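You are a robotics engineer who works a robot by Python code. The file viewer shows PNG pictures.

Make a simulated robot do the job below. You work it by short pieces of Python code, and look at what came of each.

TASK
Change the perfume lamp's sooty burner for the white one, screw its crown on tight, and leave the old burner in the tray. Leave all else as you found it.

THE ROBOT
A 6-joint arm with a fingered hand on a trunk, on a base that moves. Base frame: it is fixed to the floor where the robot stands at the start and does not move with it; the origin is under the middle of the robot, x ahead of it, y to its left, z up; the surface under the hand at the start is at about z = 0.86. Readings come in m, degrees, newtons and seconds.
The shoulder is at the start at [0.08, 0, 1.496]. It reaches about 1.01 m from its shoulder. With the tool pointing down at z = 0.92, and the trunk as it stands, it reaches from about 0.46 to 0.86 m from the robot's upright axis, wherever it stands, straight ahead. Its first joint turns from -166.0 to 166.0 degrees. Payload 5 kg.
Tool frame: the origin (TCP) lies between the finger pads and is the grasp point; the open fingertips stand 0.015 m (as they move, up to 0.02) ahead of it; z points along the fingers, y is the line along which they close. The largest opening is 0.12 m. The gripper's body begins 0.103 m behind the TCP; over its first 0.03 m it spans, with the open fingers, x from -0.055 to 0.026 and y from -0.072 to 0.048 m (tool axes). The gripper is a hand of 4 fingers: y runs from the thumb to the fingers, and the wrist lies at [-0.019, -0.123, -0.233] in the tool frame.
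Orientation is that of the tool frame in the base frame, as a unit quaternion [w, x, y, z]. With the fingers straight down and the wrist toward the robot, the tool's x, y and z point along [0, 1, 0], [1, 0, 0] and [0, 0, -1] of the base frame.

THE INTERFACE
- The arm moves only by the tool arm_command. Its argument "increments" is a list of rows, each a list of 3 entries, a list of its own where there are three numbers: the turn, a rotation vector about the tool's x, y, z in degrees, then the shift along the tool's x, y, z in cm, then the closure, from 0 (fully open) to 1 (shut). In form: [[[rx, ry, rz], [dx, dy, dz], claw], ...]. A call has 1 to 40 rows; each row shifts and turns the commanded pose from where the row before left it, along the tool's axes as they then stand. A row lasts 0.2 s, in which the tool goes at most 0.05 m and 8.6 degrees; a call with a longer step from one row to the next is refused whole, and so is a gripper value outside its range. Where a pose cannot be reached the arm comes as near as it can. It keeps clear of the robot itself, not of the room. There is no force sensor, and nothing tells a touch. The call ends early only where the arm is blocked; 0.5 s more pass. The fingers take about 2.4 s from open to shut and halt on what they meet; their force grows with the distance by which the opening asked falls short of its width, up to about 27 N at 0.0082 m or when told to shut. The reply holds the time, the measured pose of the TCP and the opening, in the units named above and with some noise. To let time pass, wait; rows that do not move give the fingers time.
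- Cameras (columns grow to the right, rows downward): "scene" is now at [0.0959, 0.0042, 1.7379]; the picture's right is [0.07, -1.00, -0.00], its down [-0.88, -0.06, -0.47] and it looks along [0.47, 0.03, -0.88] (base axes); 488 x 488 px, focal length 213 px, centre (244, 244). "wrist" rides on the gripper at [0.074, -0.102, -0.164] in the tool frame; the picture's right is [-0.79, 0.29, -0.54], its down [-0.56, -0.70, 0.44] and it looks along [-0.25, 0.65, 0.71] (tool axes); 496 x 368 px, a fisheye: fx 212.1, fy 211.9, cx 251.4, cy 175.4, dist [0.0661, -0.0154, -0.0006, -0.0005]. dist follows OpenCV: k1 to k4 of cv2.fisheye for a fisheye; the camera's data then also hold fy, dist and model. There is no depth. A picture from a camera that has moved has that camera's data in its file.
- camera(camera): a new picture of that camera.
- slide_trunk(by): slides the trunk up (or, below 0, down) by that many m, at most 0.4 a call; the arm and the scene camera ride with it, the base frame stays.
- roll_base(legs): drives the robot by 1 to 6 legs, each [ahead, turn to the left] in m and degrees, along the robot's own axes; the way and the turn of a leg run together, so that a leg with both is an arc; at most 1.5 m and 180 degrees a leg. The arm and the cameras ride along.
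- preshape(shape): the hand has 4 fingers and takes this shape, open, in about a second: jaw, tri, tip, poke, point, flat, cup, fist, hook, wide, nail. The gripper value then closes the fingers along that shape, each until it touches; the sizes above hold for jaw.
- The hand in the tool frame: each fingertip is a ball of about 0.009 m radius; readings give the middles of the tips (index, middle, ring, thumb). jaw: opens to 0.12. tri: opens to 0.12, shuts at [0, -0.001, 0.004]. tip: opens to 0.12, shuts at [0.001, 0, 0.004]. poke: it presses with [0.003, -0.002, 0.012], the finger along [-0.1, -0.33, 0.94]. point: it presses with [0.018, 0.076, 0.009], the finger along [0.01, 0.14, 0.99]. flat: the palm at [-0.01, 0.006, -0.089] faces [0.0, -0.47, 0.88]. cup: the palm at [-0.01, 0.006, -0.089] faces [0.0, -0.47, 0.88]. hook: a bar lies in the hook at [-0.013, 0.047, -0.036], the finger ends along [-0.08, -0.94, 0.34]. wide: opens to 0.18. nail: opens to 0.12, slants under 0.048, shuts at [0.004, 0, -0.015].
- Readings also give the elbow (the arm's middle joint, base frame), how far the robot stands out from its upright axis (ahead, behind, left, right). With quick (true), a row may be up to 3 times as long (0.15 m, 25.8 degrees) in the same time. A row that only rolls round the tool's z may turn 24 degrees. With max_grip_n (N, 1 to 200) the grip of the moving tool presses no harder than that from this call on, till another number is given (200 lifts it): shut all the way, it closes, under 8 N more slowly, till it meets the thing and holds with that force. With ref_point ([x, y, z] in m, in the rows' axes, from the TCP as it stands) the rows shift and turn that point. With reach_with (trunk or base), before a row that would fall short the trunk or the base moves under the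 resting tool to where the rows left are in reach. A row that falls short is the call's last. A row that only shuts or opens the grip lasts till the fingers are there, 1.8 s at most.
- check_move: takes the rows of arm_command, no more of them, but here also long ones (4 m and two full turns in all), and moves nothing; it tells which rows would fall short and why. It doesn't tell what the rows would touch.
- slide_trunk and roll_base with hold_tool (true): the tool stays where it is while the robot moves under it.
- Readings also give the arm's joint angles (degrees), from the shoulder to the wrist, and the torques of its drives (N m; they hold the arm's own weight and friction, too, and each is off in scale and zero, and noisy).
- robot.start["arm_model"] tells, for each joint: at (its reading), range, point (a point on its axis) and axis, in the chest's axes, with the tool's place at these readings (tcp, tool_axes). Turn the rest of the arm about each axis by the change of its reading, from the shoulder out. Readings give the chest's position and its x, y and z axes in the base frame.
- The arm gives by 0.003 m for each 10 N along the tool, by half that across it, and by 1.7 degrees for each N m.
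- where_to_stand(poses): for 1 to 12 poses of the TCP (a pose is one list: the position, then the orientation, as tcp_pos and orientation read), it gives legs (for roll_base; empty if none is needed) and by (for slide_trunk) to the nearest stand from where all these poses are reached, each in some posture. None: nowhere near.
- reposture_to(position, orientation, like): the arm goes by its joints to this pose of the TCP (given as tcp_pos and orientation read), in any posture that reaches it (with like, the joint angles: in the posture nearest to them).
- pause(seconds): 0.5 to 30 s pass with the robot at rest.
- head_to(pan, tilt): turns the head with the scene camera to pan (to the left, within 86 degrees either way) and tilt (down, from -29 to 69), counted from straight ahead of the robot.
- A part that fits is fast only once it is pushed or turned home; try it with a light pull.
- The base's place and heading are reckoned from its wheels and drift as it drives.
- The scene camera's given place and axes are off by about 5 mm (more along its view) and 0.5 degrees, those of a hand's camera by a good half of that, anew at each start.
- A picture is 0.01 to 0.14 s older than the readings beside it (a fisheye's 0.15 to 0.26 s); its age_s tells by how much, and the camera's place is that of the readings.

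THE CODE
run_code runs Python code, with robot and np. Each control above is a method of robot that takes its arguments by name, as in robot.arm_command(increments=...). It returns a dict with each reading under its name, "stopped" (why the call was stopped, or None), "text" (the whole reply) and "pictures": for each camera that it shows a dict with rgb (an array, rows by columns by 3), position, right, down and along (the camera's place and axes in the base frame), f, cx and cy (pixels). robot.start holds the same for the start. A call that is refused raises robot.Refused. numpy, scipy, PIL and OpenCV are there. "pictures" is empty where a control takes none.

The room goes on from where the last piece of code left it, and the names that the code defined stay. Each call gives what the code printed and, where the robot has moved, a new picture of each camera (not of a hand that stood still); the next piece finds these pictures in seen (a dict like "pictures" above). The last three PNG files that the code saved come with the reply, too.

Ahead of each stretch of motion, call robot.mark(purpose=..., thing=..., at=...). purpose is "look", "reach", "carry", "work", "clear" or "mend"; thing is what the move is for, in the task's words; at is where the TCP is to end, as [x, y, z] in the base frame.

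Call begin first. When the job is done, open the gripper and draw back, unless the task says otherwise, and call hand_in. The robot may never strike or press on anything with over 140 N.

Request:
begin()

```text
The code runs in /workdir/runs/start0.
clock: 0.0
tcp_pos: [0.4884, -0.2677, 1.1426]
orientation: [0.0, 0.707, 0.707, -0.001]
gripper_width: 0.1196
shape: jaw
fingertips: [[0.0077, 0.0686, 0.0048], [-0.0142, 0.0691, 0.0048], [-0.0363, 0.0691, 0.0001], [-0.0006, -0.069, 0.002]]
joint angles: [45.3, 19.5, 0.0, 124.3, 27.7, -113.2, -27.2]
joint torques: [-1.02, 19.01, -0.99, 7.98, 0.75, 1.36, 0.09]
elbow: [0.1994, -0.1206, 1.1269]
trunk travel left (down, up): [-0.775, 0.065]
robot x, y, heading: [-0.001, 0.0004, 0.1]
stands out: [0.579, 0.296, 0.338, 0.341]
chest position: [0.0, 0.0004, 1.4961]
chest axes: [[1.0, 0.0, -0.0001], [0.0, 1.0, 0.0001], [0.0001, -0.0001, 1.0]]
head pan, tilt: [3.8, 62.1]
at 0 s; pictures: scene, wrist
```

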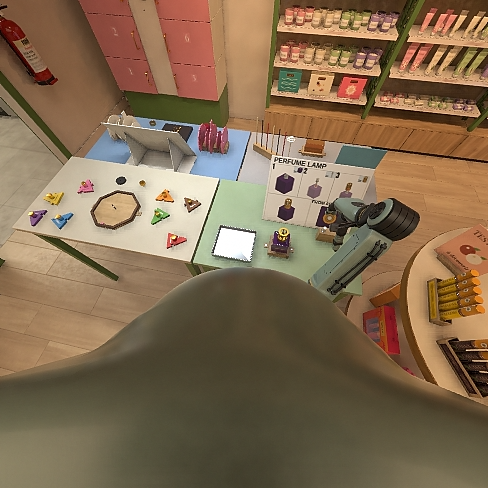

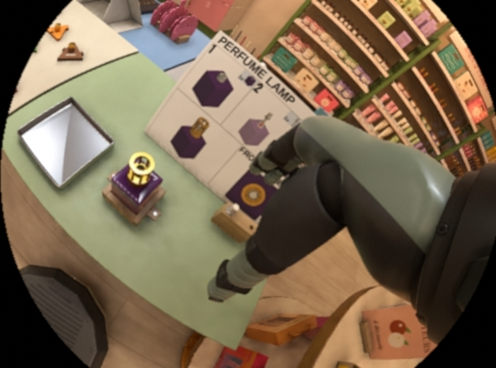

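```python
from PIL import Image
import cv2, json
S=robot.start
print({k:v for k,v in S.items() if k not in('pictures','text')})
for n,p in S['pictures'].items():
    print(n,{k:v for k,v in p.items() if k!='rgb'})
def crop(p,box,sc,name):
    im=Image.fromarray(p['rgb'] if isinstance(p,dict) else p).crop(box)
    im=im.resize((im.width*sc,im.height*sc),Image.LANCZOS); im.save(name)
crop(S['pictures']['scene'],(200,140,400,300),5,'a.png')
crop(S['pictures']['wrist'],(0,20,330,280),4,'b.png')
```

```text
{'stopped': None, 'clock': 0.0, 'tcp_pos': [0.4884, -0.2677, 1.1426], 'orientation': [0.0, 0.707, 0.707, -0.001], 'gripper_width': 0.1196, 'shape': 'jaw', 'fingertips': [[0.0077, 0.0686, 0.0048], [-0.0142, 0.0691, 0.0048], [-0.0363, 0.0691, 0.0001], [-0.0006, -0.069, 0.002]], 'joint angles': [45.3, 19.5, 0.0, 124.3, 27.7, -113.2, -27.2], 'joint torques': [-1.02, 19.01, -0.99, 7.98, 0.75, 1.36, 0.09], 'elbow': [0.1994, -0.1206, 1.1269], 'trunk travel left (down, up)': [-0.775, 0.065], 'robot x, y, heading': [-0.001, 0.0004, 0.1], 'stands out': [0.579, 0.296, 0.338, 0.341], 'chest position': [0.0, 0.0004, 1.4961], 'chest axes': [[1.0, 0.0, -0.0001], [0.0, 1.0, 0.0001], [0.0001, -0.0001, 1.0]], 'head pan, tilt': [3.8, 62.1], 'arm_model': {'at': [45.26, 19.45, 0.0, 124.32, 27.71, -113.19, -27.17], 'range': [[-164.0, 164.0], [-66.0, 124.0], [0.0, 0.0], [2.0, 147.0], [-164.0, 164.0], [-115.0, 115.0], [-172.0, 172.0]], 'point': [[0.0799, 0.0002, 0.1051], [0.0799, 0.0001, 0.0001], [0.1085, -0.0288, -0.1151], [0.201, -0.1221, -0.3709], [0.2683, -0.1899, -0.306], [0.3644, -0.2869, -0.1196], [0.4065, -0.2869, -0.1755]], 'axis': [[0.0001, -0.0001, -1.0], [-0.7103, -0.7039, 0.0], [0.0, 0.0, 0.0], [-0.7103, -0.7039, 0.0], [0.4159, -0.4197, 0.8068], [-0.3648, -0.8896, -0.2747], [0.6019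, -0.0002, -0.7986]], 'slides': [False, False, False, False, False, False, False], 'tcp': [0.4874, -0.2675, -0.3526], 'tool_axes': [[0.0001, 1.0, -0.0002], [1.0, -0.0001, 0.0001], [0.0001, -0.0002, -1.0]]}}
scene {'position': array([0.0959, 0.0042, 1.7379]), 'right': array([ 6.660e-02, -9.978e-01, -1.000e-04]), 'down': array([-0.8815, -0.0588, -0.4684]), 'along': array([ 0.4674,  0.0313, -0.8835]), 'f': 212.7, 'cx': 244.0, 'cy': 244.0, 'age_s': 0.112}
wrist {'position': array([ 0.3863, -0.1938,  1.306 ]), 'right': array([ 0.2874, -0.7895,  0.5425]), 'down': array([-0.7004, -0.5595, -0.4432]), 'along': array([ 0.6533, -0.2526, -0.7137]), 'f': 212.1, 'cx': 251.4, 'cy': 175.4, 'fy': 211.9, 'dist': array([ 0.0661, -0.0154, -0.0006, -0.0005]), 'model': 'fisheye', 'age_s': 0.212}
at 0 s; pictures: a.png, b.png
```

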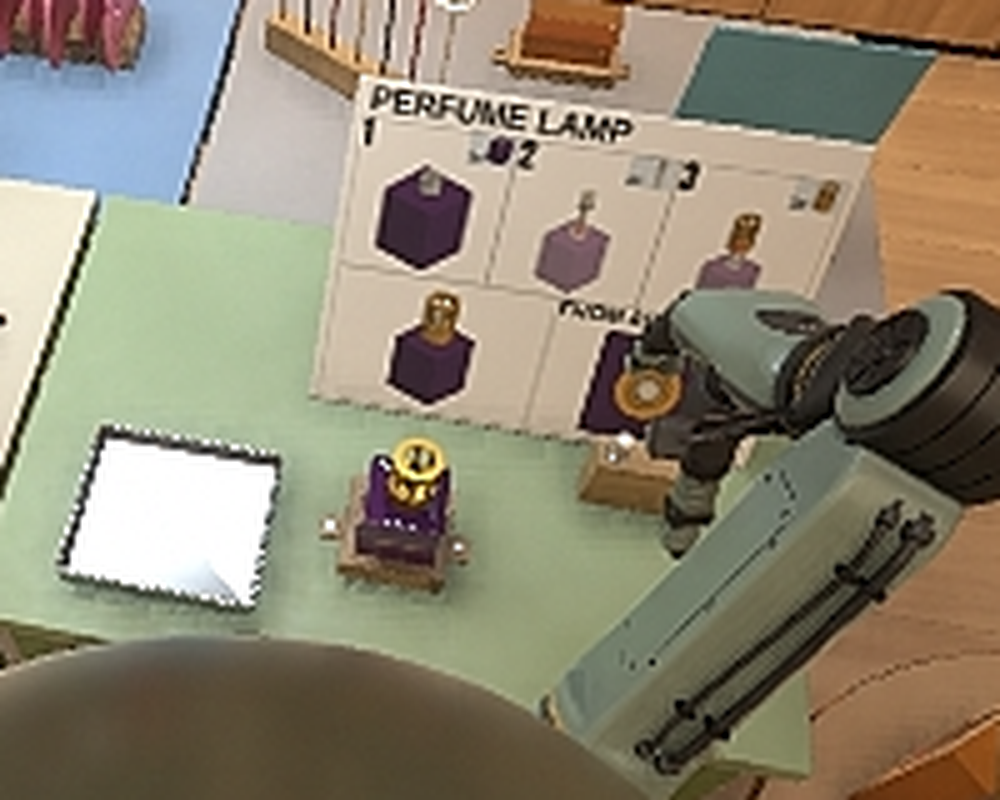

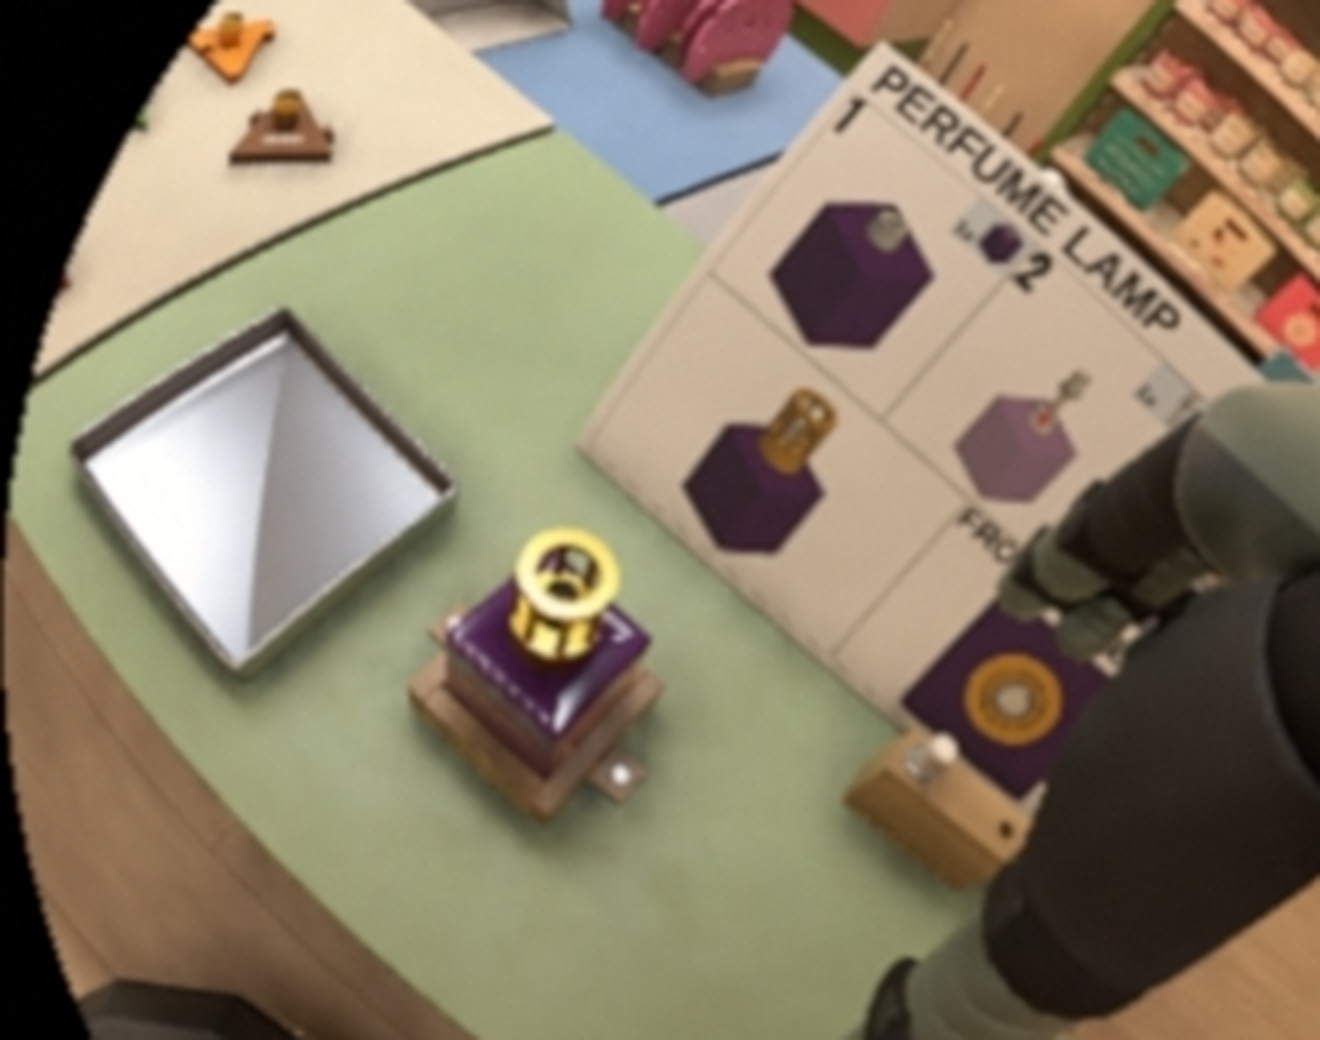

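```python
from scipy.spatial.transform import Rotation as Rot
def ray(p,u,v):
    if p.get('model')=='fisheye':
        K=np.array([[p['f'],0,p['cx']],[0,p['fy'],p['cy']],[0,0,1]])
        x=(u-p['cx'])/p['f']; y=(v-p['cy'])/p['fy']
        td=np.hypot(x,y); k=p['dist']; t=td
        for i in range(30):
            t=td/(1+k[0]*t**2+k[1]*t**4+k[2]*t**6+k[3]*t**8)
        d=np.array([x/max(td,1e-9)*np.sin(t),y/max(td,1e-9)*np.sin(t),np.cos(t)])
    else:
        d=np.array([(u-p['cx'])/p['f'],(v-p['cy'])/p['f'],1])
    d=d[0]*np.array(p['right'])+d[1]*np.array(p['down'])+d[2]*np.array(p['along'])
    return np.array(p['position']),d/np.linalg.norm(d)
def proj(p,X):
    X=np.atleast_2d(X)-p['position']
    x,y,z=X@p['right'],X@p['down'],X@p['along']
    if p.get('model')=='fisheye':
        r=np.hypot(x,y); t=np.arctan2(r,z); k=p['dist']
        td=t*(1+k[0]*t**2+k[1]*t**4+k[2]*t**6+k[3]*t**8)
        return np.c_[p['cx']+p['f']*td*x/r,p['cy']+p['fy']*td*y/r]
    return np.c_[p['cx']+p['f']*x/z,p['cy']+p['f']*y/z]
def onz(p,u,v,z):
    o,d=ray(p,u,v); return o+d*(z-o[2])/d[2]
def tri(*obs):
    A=np.zeros((3,3));b=np.zeros(3);rs=[]
    for p,u,v in obs:
        o,d=ray(p,u,v);M=np.eye(3)-np.outer(d,d);A+=M;b+=M@o;rs.append((o,M))
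    X=np.linalg.solve(A,b)
    return X.round(4),[round(float(np.linalg.norm(M@(X-o))),4) for o,M in rs]
def avg(cam,n=6):
    ps=[robot.camera(camera=cam)['pictures'][cam] for i in range(n)]
    p=dict(ps[-1]); p['rgb']=np.mean([q['rgb'].astype(float) for q in ps],0).round().astype(np.uint8)
    for k in('position','right','down','along'): p[k]=np.mean([q[k] for q in ps],0)
    return p
s0=avg('scene');w0=avg('wrist')
crop(s0,(255,210,345,270),12,'a.png')
crop(w0,(90,120,270,250),7,'b.png')
def A(u,v): return (s0,200+u/5-.5,140+v/5-.5)
def B(u,v): return (w0,u/4-.5,20+v/4-.5)
print('crown top',tri(A(418,458),B(568,573)))
print('white',tri(A(626,440),B(944,748)))
print('screwR',tri(A(460,548),B(620,775)))
print('screwL',tri(A(330,526),B(453,624)))
print('tray',tri(A(104,427),B(283,310)),tri(A(282,457),B(456,490)),tri(A(254,610),B(236,670)),tri(A(60,572),B(72,452)))
print('table corner',tri(A(100,197),B(555,128)))
print('card corner',tri(A(312,397),B(580,445)),tri(A(362,75),B(882,42)))
print(robot.camera(camera='scene')['text'])
```

```text
crown top (array([ 0.5536, -0.1239,  1.0012]), [0.0014, 0.0014])
white (array([ 0.6056, -0.3078,  0.9667]), [0.0008, 0.0008])
screwR (array([ 0.5412, -0.1827,  0.8727]), [0.0006, 0.0006])
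screwL (array([ 0.5577, -0.0641,  0.8708]), [0.0001, 0.0001])
tray (array([0.6394, 0.1533, 0.888 ]), [0.0008, 0.0008]) (array([ 0.618 , -0.0169,  0.8852]), [0.0018, 0.0018]) (array([0.4635, 0.0018, 0.8859]), [0.001, 0.001]) (array([0.4897, 0.1755, 0.8808]), [0.0002, 0.0002])
table corner (array([0.9647, 0.1999, 0.8563]), [0.0002, 0.0002])
card corner (array([ 0.7041, -0.044 ,  0.8652]), [0.0001, 0.0001]) (array([ 0.853 , -0.0624,  1.1239]), [0.0005, 0.0005])
taken
at 0 s; pictures: a.png, b.png
```

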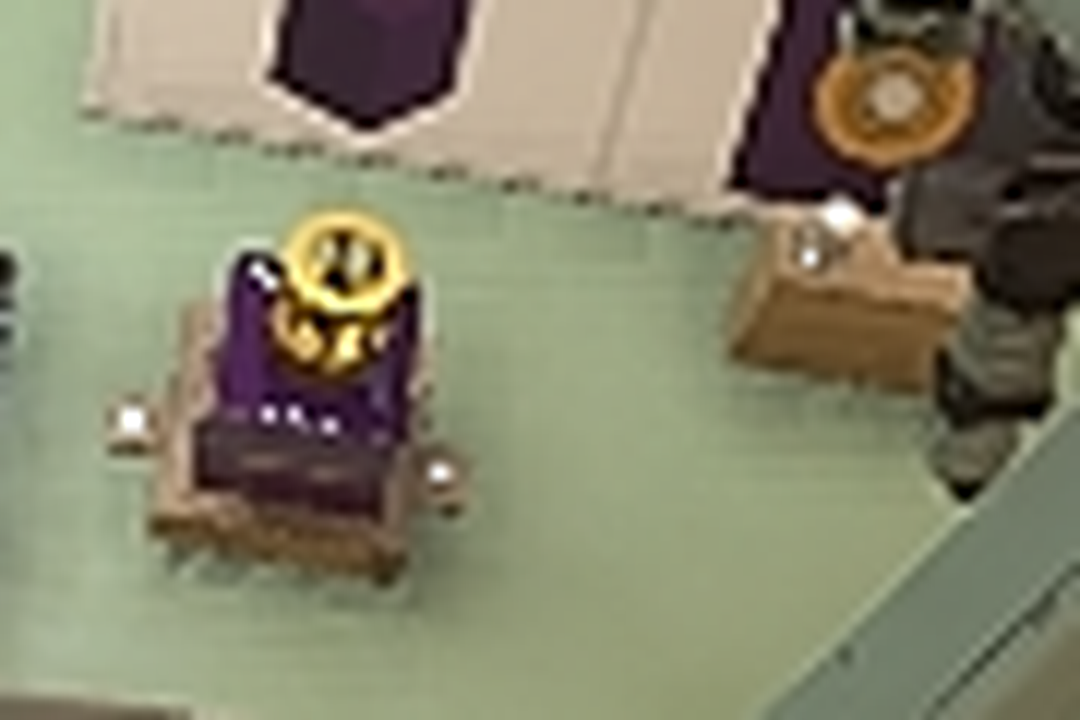

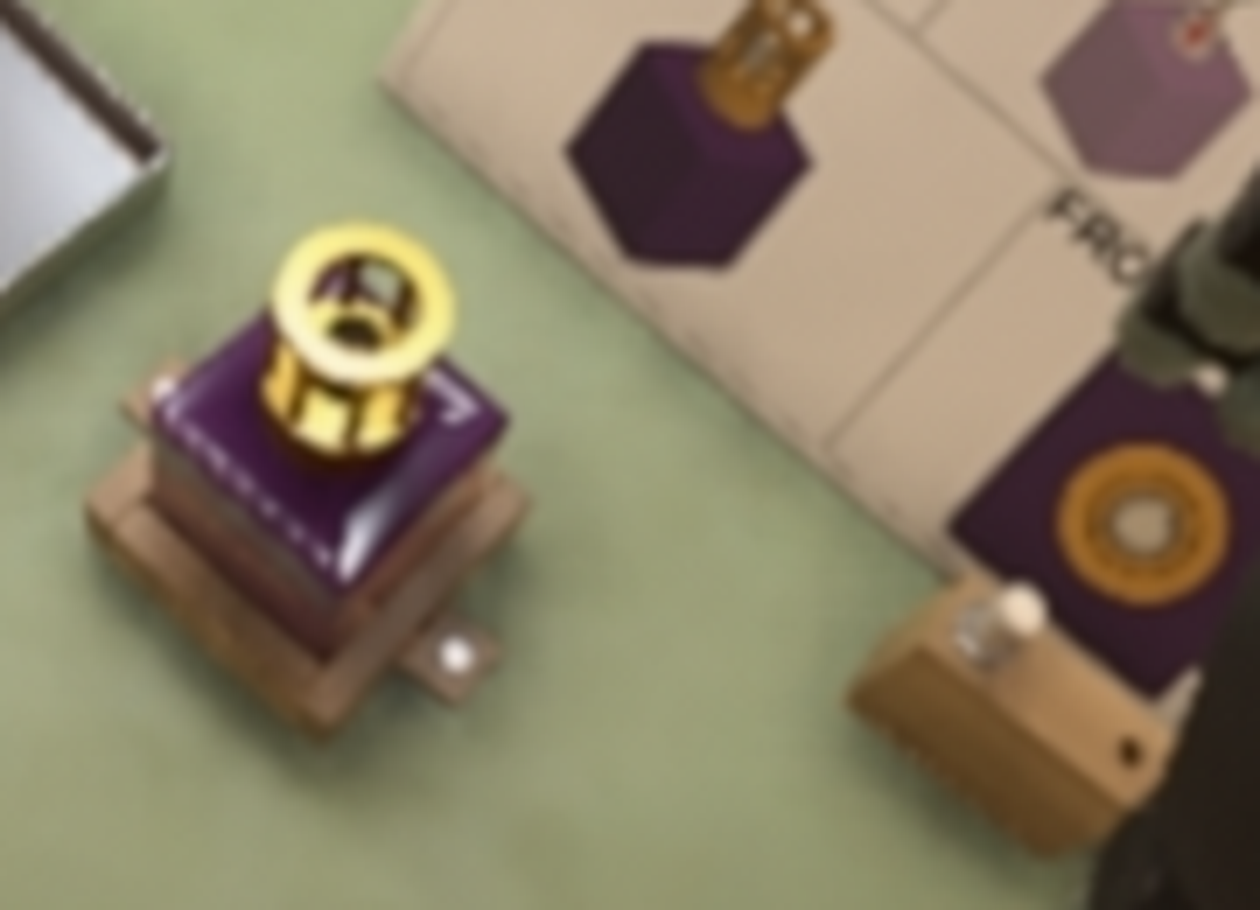

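```python
def rect(p,O,U,V,w,h,name=None):
    uu,vv=np.meshgrid(np.linspace(0,1,w),np.linspace(0,1,h))
    X=O+uu[...,None]*U+vv[...,None]*V
    q=proj(p,X.reshape(-1,3)).reshape(h,w,2).astype(np.float32)
    im=cv2.remap(p['rgb'],q[...,0],q[...,1],cv2.INTER_CUBIC)
    if name: Image.fromarray(im).save(name)
    return im
TL=np.array([0.853,-0.0624,1.1239]);BL=np.array([0.7041,-0.044,0.8652])
U=np.array([-0.125,-0.992,0])*0.45
rect(w0,TL,U,BL-TL,1350,900,'a.png');rect(s0,TL,U,BL-TL,1350,900,'b.png')
def virt(p,C,half,name=None,n=900,up=(0,0,1)):
    C=np.array(C,float);d=C-p['position'];d/=np.linalg.norm(d)
    r=np.cross(d,up);r/=np.linalg.norm(r);dn=np.cross(d,r)
    O=C-half*r-half*dn
    im=rect(p,O,2*half*r,2*half*dn,n,n,name)
    def back(u,v):
        q=proj(p,O+2*half*r*u/(n-1)+2*half*dn*v/(n-1))[0]; return (p,q[0],q[1])
    return im,back
im,bk=virt(w0,[0.553,-0.124,0.96],0.075,'c.png')
```

```text
at 0 s; pictures: a.png, b.png, c.png
```

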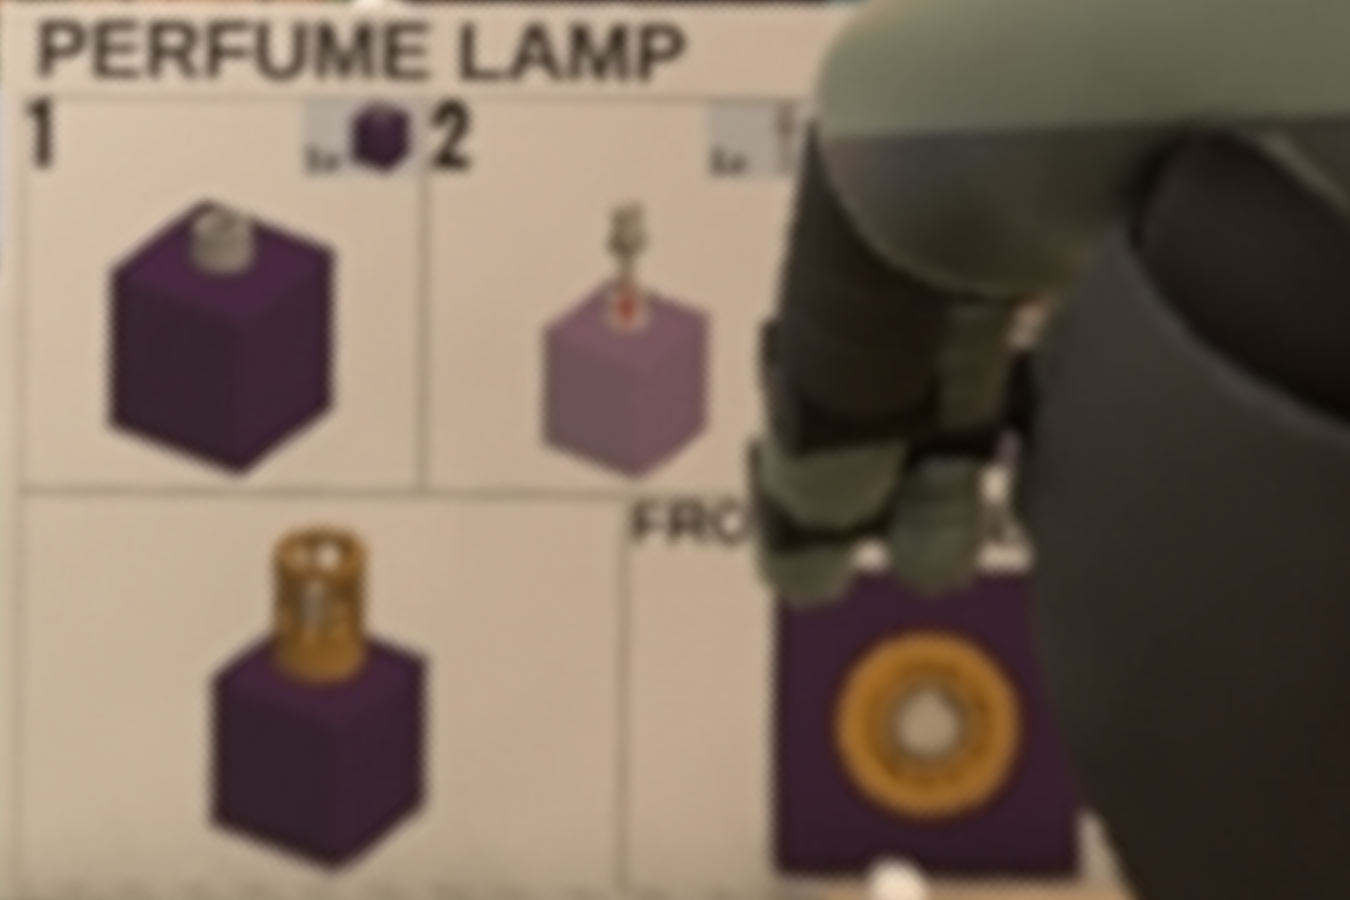

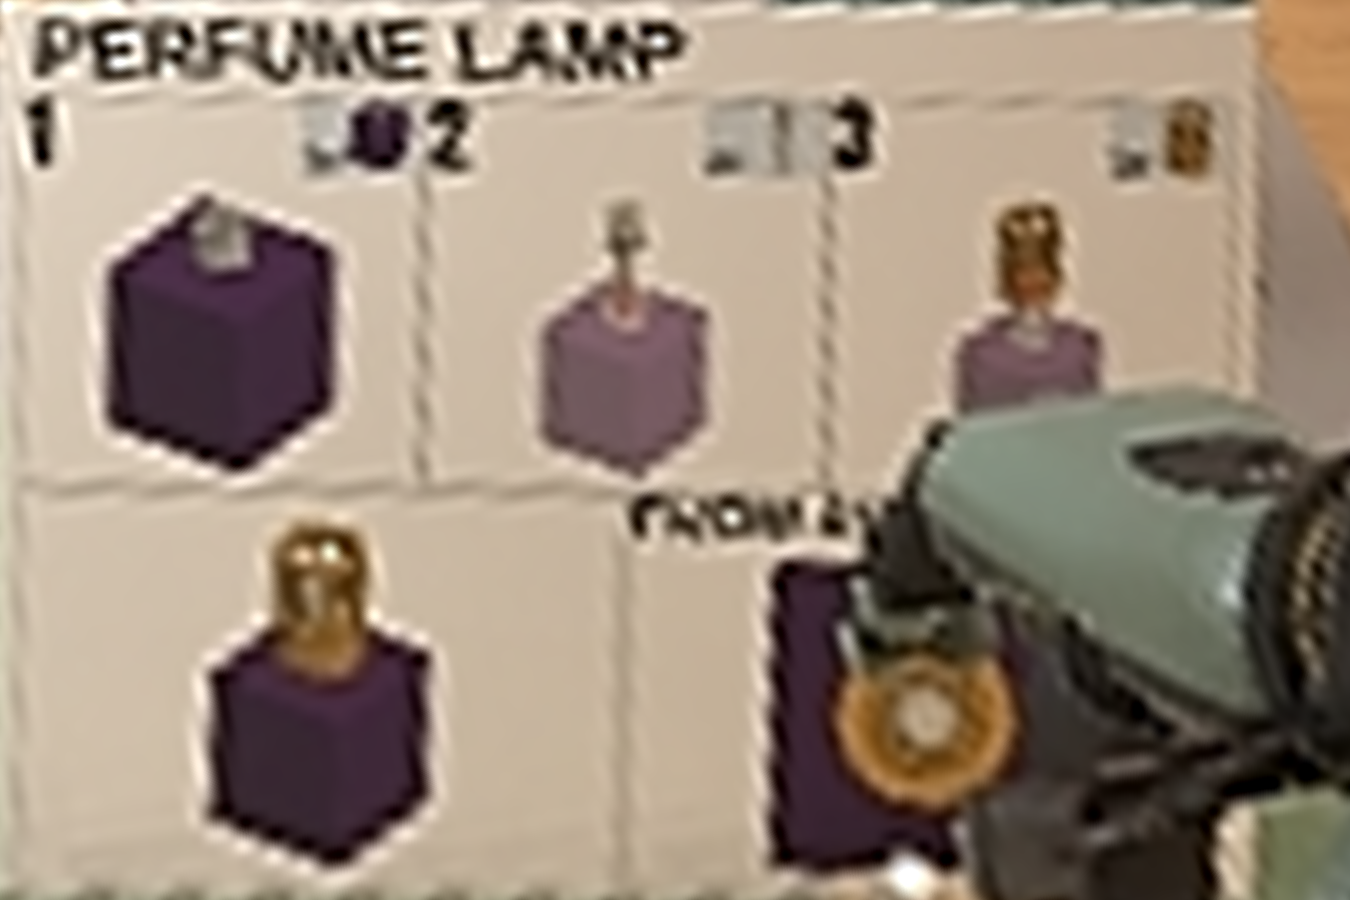

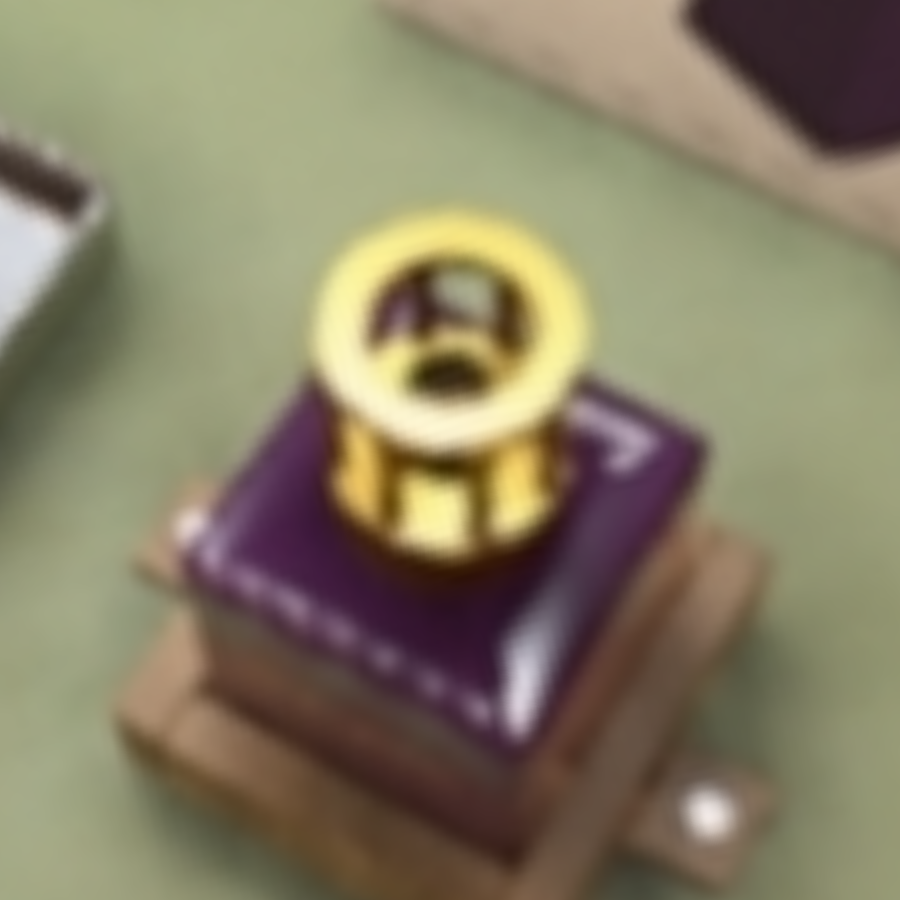

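```python
from scipy.optimize import least_squares
AM=S['arm_model']; q0=np.array(AM['at']); PT=np.array(AM['point']); AX=np.array(AM['axis']); RG=np.array(AM['range'])
def fk(q,chest=(0,0.0004,1.4961),full=False):
    R=np.eye(3);t=np.zeros(3);pts=[]
    for i in range(7):
        pts.append(R@PT[i]+t+chest)
        if i==2: continue
        Ri=Rot.from_rotvec(AX[i]/np.linalg.norm(AX[i])*np.radians(q[i]-q0[i])).as_matrix()
        t=t+R@(PT[i]-Ri@PT[i]);R=R@Ri
    p=R@np.array(AM['tcp'])+t+chest; Rt=R@np.array(AM['tool_axes']).T
    return (p,Rt,pts) if full else (p,Rt)
idx=[0,1,3,4,5,6]
def ik(p,R,qi,chest=(0,0.0004,1.4961)):
    def f(x):
        q=np.zeros(7);q[idx]=x;pp,RR=fk(q,np.array(chest))
        return np.r_[(pp-p)*100,Rot.from_matrix(RR@R.T).as_rotvec()*20]
    r=least_squares(f,np.clip(np.array(qi)[idx],RG[idx,0]+.01,RG[idx,1]-.01),bounds=(RG[idx,0],RG[idx,1]))
    q=np.zeros(7);q[idx]=r.x;return q,np.linalg.norm(r.fun)
R0=np.array([[0,1,0],[1,0,0],[0,0,-1.]])
def Rz(a): return Rot.from_euler('z',a,degrees=True).as_matrix()
def RY(a): return Rz(a)@R0
for sg in(1,-1):
    q=q0.copy()
    for a in range(0,200,15):
        q,e=ik(np.array([0.553,-0.124,0.98]),RY(sg*a),q)
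        print(sg*a,q.round(0),round(e,2),fk(q,full=True)[2][3].round(2),fk(q,full=True)[2][5].round(2))
```

```text
0 [ 22.   3.   0. 114.  13. -83. -20.] 0.0 [ 0.13 -0.02  1.09] [ 0.43 -0.14  1.21]
15 [ 26.   6.   0. 111.  23. -87. -36.] 0.0 [ 0.15 -0.03  1.09] [ 0.44 -0.17  1.21]
30 [ 28.   9.   0. 106.  31. -93. -50.] 0.0 [ 0.17 -0.05  1.1 ] [ 0.46 -0.2   1.21]
45 [  29.   14.    0.  101.   36. -100.  -63.] 0.0 [ 0.2  -0.06  1.11] [ 0.48 -0.22  1.21]
60 [  29.   18.    0.   94.   39. -107.  -76.] 0.0 [ 0.22 -0.08  1.12] [ 0.51 -0.24  1.21]
75 [  28.   22.    0.   88.   40. -114.  -88.] 0.0 [ 0.25 -0.09  1.13] [ 0.54 -0.25  1.21]
90 [  27.   24.    0.   82.   39. -115. -100.] 2.16 [ 0.26 -0.09  1.14] [ 0.56 -0.24  1.2 ]
105 [  25.   27.    0.   77.   35. -115. -113.] 4.78 [ 0.28 -0.09  1.15] [ 0.58 -0.23  1.19]
120 [  22.   56.    0.   18.   24. -115. -140.] 5.58 [ 0.41 -0.13  1.3 ] [ 0.71 -0.25  1.17]
135 [  19.   64.    0.    2.   16. -110. -155.] 4.77 [ 0.44 -0.12  1.35] [ 0.72 -0.22  1.17]
150 [  16.   64.    0.    2.    9. -112. -166.] 4.43 [ 0.45 -0.1   1.35] [ 0.73 -0.19  1.18]
165 [  12.   64.    0.    2.    2. -113. -172.] 4.75 [ 0.45 -0.08  1.35] [ 0.74 -0.14  1.18]
180 [   7.   63.    0.    2.   -5. -112. -172.] 7.13 [ 0.46 -0.05  1.35] [ 0.75 -0.09  1.17]
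195 [   3.   62.    0.    2.  -13. -111. -172.] 10.34 [ 0.46 -0.02  1.34] [ 0.74 -0.03  1.15]
0 [ 22.   3.   0. 114.  13. -83. -20.] 0.0 [ 0.13 -0.02  1.09] [ 0.43 -0.14  1.21]
-15 [ 18.   1.   0. 116.   2. -81.  -2.] 0.0 [ 0.13 -0.01  1.09] [ 0.43 -0.11  1.21]
-30 [ 13.   1.   0. 116. -10. -82.  16.] 0.0 [ 0.13 -0.01  1.09] [ 0.44 -0.08  1.21]
-45 [  8.   2.   0. 115. -21. -87.  33.] 0.0 [ 0.14 -0.01  1.09] [ 0.45 -0.05  1.21]
-60 [  4.   5.   0. 112. -30. -93.  48.] 0.0 [ 0.15 -0.    1.09] [ 0.47 -0.03  1.21]
-75 [   1.    9.    0.  107.  -36. -101.   62.] 0.0 [ 0.18 -0.    1.1 ] [ 0.5  -0.01  1.21]
-90 [   0.   13.    0.  102.  -40. -109.   75.] 0.0 [0.21 0.   1.11] [ 0.53 -0.    1.21]
-105 [   0.   16.    0.   96.  -41. -115.   87.] 0.63 [0.23 0.   1.12] [0.56 0.   1.21]
-120 [   1.   17.    0.   92.  -39. -115.  101.] 3.39 [ 0.24 -0.    1.12] [ 0.57 -0.01  1.2 ]
-135 [   2.   18.    0.   89.  -36. -115.  115.] 6.01 [ 0.24 -0.01  1.12] [ 0.58 -0.02  1.18]
-150 [   4.   20.    0.   85.  -30. -115.  130.] 8.31 [ 0.25 -0.01  1.13] [ 0.59 -0.03  1.17]
-165 [   7.   63.    0.    2.  -13. -112.  160.] 5.6 [ 0.46 -0.05  1.35] [ 0.75 -0.08  1.17]
-180 [  10.   64.    0.    2.   -6. -113.  171.] 4.86 [ 0.46 -0.07  1.35] [ 0.74 -0.12  1.17]
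-195 [  15.   64.    0.    2.    1. -113.  172.] 5.56 [ 0.45 -0.1   1.35] [ 0.73 -0.17  1.18]
at 0 s; pictures: none, as the robot has not moved
```

```python
def q2R(q): return Rot.from_quat([q[1],q[2],q[3],q[0]]).as_matrix()
def yawof(R):
    M=R@R0.T; return np.degrees(np.arctan2(M[1,0]-M[0,1],M[0,0]+M[1,1]))
class C: pass
C.p=np.array(S['tcp_pos']);C.R=RY(0);C.c=0.0;C.last=S
LOG=[]
def show(r):
    R=q2R(r['orientation']);p=np.array(r['tcp_pos'])
    print('t',r['clock'],'stop',r['stopped'],'p',p,'dp mm',((p-C.p)*1000).round(1),'yaw',round(yawof(R),1),'dR',np.degrees(Rot.from_matrix(R@C.R.T).as_rotvec()).round(2),'w',r['gripper_width'])
    print('   q',r['joint angles'],'tq',r['joint torques'],'chest',r['chest position'][2]);print('   tips',r['fingertips'])
def mkrows(poses):
    rows=[];p,R=C.p,C.R
    for pp,RR,c in poses:
        rv=np.degrees(Rot.from_matrix(R.T@RR).as_rotvec());d=R.T@(np.array(pp)-p)*100
        rows.append([[round(float(x),5) for x in rv],[round(float(x),5) for x in d],float(c)]);p,R=np.array(pp),RR
    return rows
def send(poses,quiet=False,**kw):
    for i in range(0,len(poses),40):
        ps=poses[i:i+40];r=robot.arm_command(increments=mkrows(ps),**kw)
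        C.p,C.R,C.c=np.array(ps[-1][0],float),ps[-1][1],ps[-1][2];C.last=r;LOG.append((C.p.copy(),C.R.copy(),{k:v for k,v in r.items() if k!='pictures'}))
        if not quiet: show(r)
        if r['stopped']: print(r['text']);break
    return r
def seg(p1,R1=None,c1=None,v=0.035,w=7.5,frm=None,n=None,ease=False):
    p0,R0_,c0=frm if frm else (C.p,C.R,C.c)
    p0=np.array(p0,float);p1=np.array(p1,float);R1=R0_ if R1 is None else R1;c1=c0 if c1 is None else c1
    rv=Rot.from_matrix(R0_.T@R1).as_rotvec()
    n=n or max(1,int(np.ceil(max(np.linalg.norm(p1-p0)/v,np.degrees(np.linalg.norm(rv))/w)-1e-6)))
    ts=np.arange(1,n+1)/n
    return [(p0+(p1-p0)*t,R0_@Rot.from_rotvec(rv*t).as_matrix(),c0+(c1-c0)*t) for t in ts]
def cl(wd): return float(np.clip(1-wd/0.12,0,1))
VIEWS={'w0':(w0,np.array(S['tcp_pos']),q2R(S['orientation']))}
def snap(name,n=5):
    rs=[robot.camera(camera='wrist') for i in range(n)]
    ps=[r['pictures']['wrist'] for r in rs]
    p=dict(ps[-1]); p['rgb']=np.mean([q['rgb'].astype(float) for q in ps],0).round().astype(np.uint8)
    for k in('position','right','down','along'): p[k]=np.mean([q[k] for q in ps],0)
    VIEWS[name]=(p,C.p.copy(),C.R.copy()); return p
robot.mark(purpose='reach',thing='crown',at=[0.553,-0.124,0.985])
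r=robot.preshape(shape='tri');show(r)
r=send(seg([0.525,-0.19,1.095],RY(-45),cl(0.10)))
w1=snap('w1');crop(w1,(0,0,496,368),3,'a.png')
print(robot.camera(camera='wrist').keys())
```

```text
t 0.9 stop None p [ 0.4883 -0.2677  1.1427] dp mm [-0.1  0.   0.1] yaw 0.0 dR [-0.08  0.08  0.  ] w 0.1185
   q [45.3, 19.4, 0.0, 124.3, 27.7, -113.2, -27.2] tq [-1.42, 18.72, -0.88, 7.83, 0.72, 1.27, 0.03] chest 1.4961
   tips [[0.0109, 0.0676, 0.0036], [-0.0109, 0.0697, 0.0042], [-0.0336, -0.008, -0.0623], [-0.0004, -0.0704, 0.0024]]
t 2.6 stop None p [ 0.5258 -0.1898  1.0966] dp mm [0.8 0.2 1.6] yaw -45.2 dR [-0.06 -0.15 -0.23] w 0.1002
   q [18.6, 9.8, 0.0, 128.4, -16.1, -103.5, 18.0] tq [-0.66, 16.43, -0.84, 8.64, -0.11, 1.37, 0.05] chest 1.4961
   tips [[0.0114, 0.0536, 0.0066], [-0.0115, 0.0548, 0.0052], [-0.0341, -0.008, -0.0678], [0.0004, -0.0501, 0.0062]]
dict_keys(['stopped', 'text', 'taken', 'pictures'])
at 3 s; pictures: scene, wrist, a.png
```

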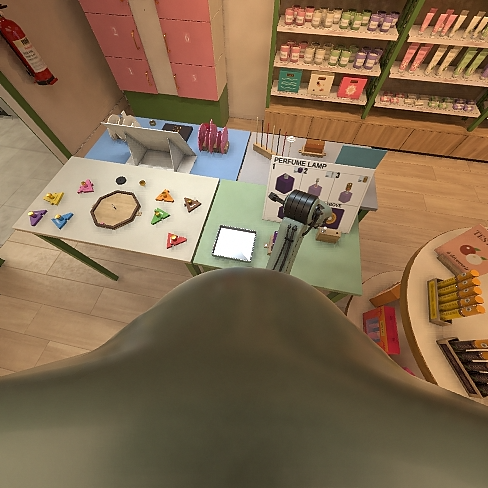

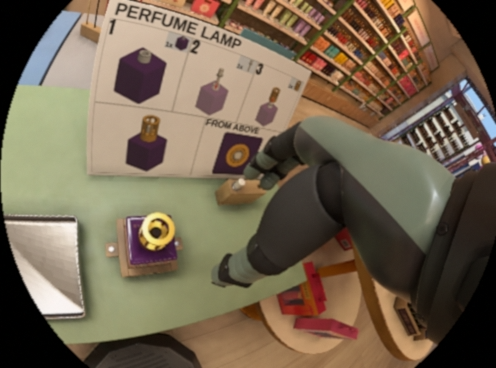

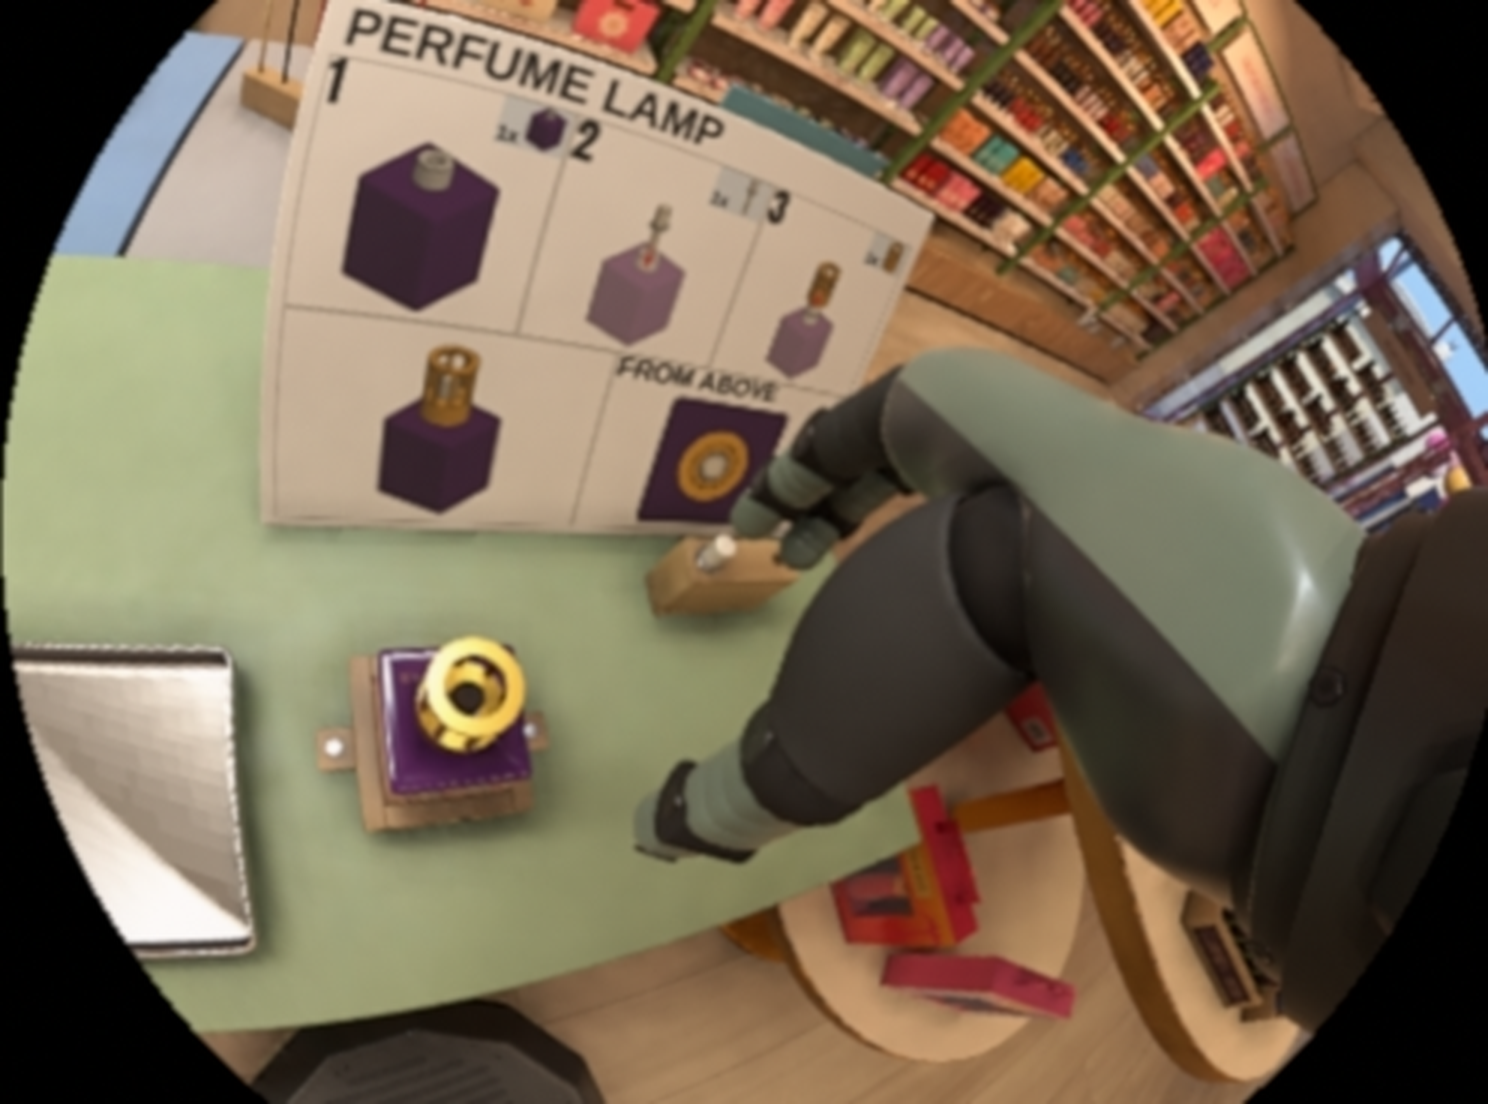

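```python
def top(p,cx,cy,z,half,name=None,n=800):
    # picture straightened onto the level plane z; up=+x, right=-y
    return rect(p,np.array([cx+half,cy+half,z]),np.array([0,-2*half,0]),np.array([-2*half,0,0]),n,n,name)
def grid(im,half,step=0.01):
    im=im.copy();n=im.shape[0]
    for k in np.arange(-int(half/step),int(half/step)+1):
        x=int(round((n-1)/2+k*step/half*(n-1)/2));col=(255,0,0) if k==0 else (0,255,255)
        im[x:x+1,::3]=col;im[::3,x:x+1]=col
    return im
def tops(ps,cx,cy,z,half,name,n=600,step=0.01):
    Image.fromarray(np.hstack([grid(top(p,cx,cy,z,half,n=n),half,step) for p in ps])).save(name)
tops([w0,w1],0.553,-0.124,1.001,0.04,'a.png')
tops([w0,w1],0.606,-0.308,0.967,0.04,'b.png')
for z in(1.05,1.04,1.03,1.0,0.985):
  for a in(-80,-90,-95):
    q,e=ik(np.array([0.553,-0.124,z]),RY(a),C.last['joint angles']);print(z,a,q.round(0),round(e,2))
```

```text
1.05 -80 [   1.   14.    0.  113.  -40. -113.   59.] 0.0
1.05 -90 [   0.   15.    0.  110.  -43. -115.   67.] 0.88
1.05 -95 [  -0.   15.    0.  108.  -44. -115.   71.] 1.75
1.04 -80 [   1.   13.    0.  112.  -39. -111.   60.] 0.0
1.04 -90 [   0.   15.    0.  108.  -42. -115.   68.] 0.47
1.04 -95 [  -0.   15.    0.  107.  -43. -115.   72.] 1.35
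1.03 -80 [   1.   13.    0.  111.  -39. -110.   61.] 0.0
1.03 -90 [   0.   15.    0.  107.  -42. -115.   69.] 0.05
1.03 -95 [  -0.   15.    0.  106.  -42. -115.   73.] 0.94
1.0 -80 [   1.   11.    0.  108.  -38. -106.   64.] 0.0
1.0 -90 [   0.   14.    0.  104.  -40. -112.   72.] 0.0
1.0 -95 [   0.   15.    0.  102.  -41. -114.   77.] 0.0
0.985 -80 [   1.   10.    0.  106.  -38. -105.   66.] 0.0
0.985 -90 [   0.   13.    0.  102.  -40. -110.   74.] 0.0
0.985 -95 [   0.   14.    0.  100.  -40. -112.   78.] 0.0
at 3 s; pictures: a.png, b.png
```

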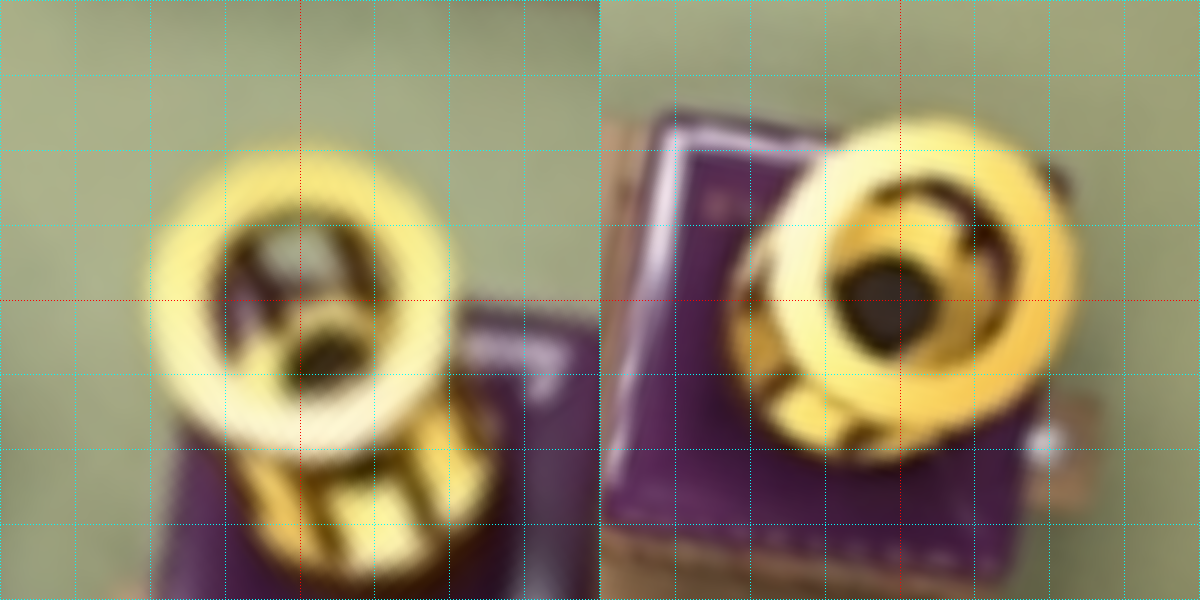

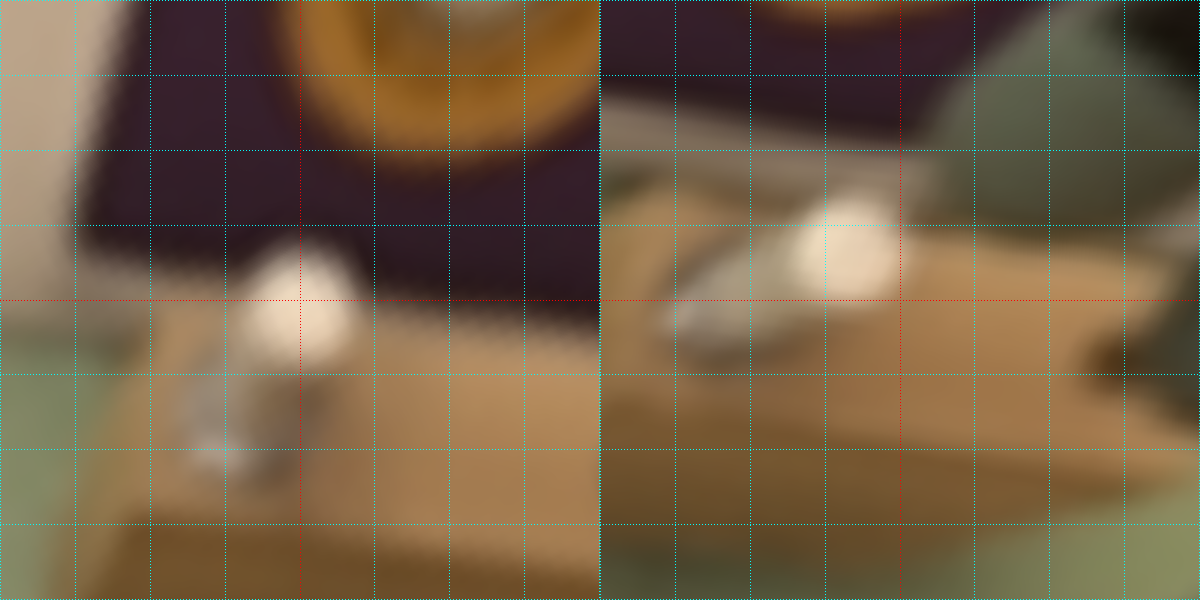

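```python
r=send(seg([0.555,-0.125,1.045],RY(-80),cl(0.085),w=7))
w2=snap('w2');crop(w2,(0,0,496,368),3,'a.png')
tops([w0,w1,w2],0.553,-0.124,1.005,0.04,'b.png',n=500)
for n,(p,cp,cR) in VIEWS.items():
    Rc=np.c_[p['right'],p['down'],p['along']]
    print(n,(cR.T@(p['position']-cp)).round(4),(cR.T@Rc).T.round(4).tolist())
```

```text
t 4.1 stop None p [ 0.5538 -0.1247  1.0454] dp mm [-1.2  0.3  0.4] yaw -80.0 dR [-0.33 -0.14 -0.02] w 0.0843
   q [0.8, 13.8, 0.0, 112.2, -39.9, -112.1, 59.1] tq [-0.75, 18.38, -0.88, 9.13, -0.78, 0.81, 0.05] chest 1.4961
   tips [[0.0106, 0.0512, 0.0058], [-0.0102, 0.0507, 0.0042], [-0.0324, -0.0079, -0.0659], [0.0, -0.0507, 0.004]]
w0 [ 0.0737 -0.1023 -0.1634] [[-0.7903, 0.2866, -0.5418], [-0.5589, -0.6998, 0.445], [-0.2516, 0.6543, 0.7131]]
w1 [ 0.0734 -0.1014 -0.1646] [[-0.7923, 0.2825, -0.5408], [-0.555, -0.7019, 0.4464], [-0.2535, 0.6539, 0.7129]]
w2 [ 0.0724 -0.1025 -0.1636] [[-0.7904, 0.2857, -0.5419], [-0.559, -0.6983, 0.4471], [-0.2507, 0.6563, 0.7116]]
at 4 s; pictures: scene, wrist, a.png, b.png
```

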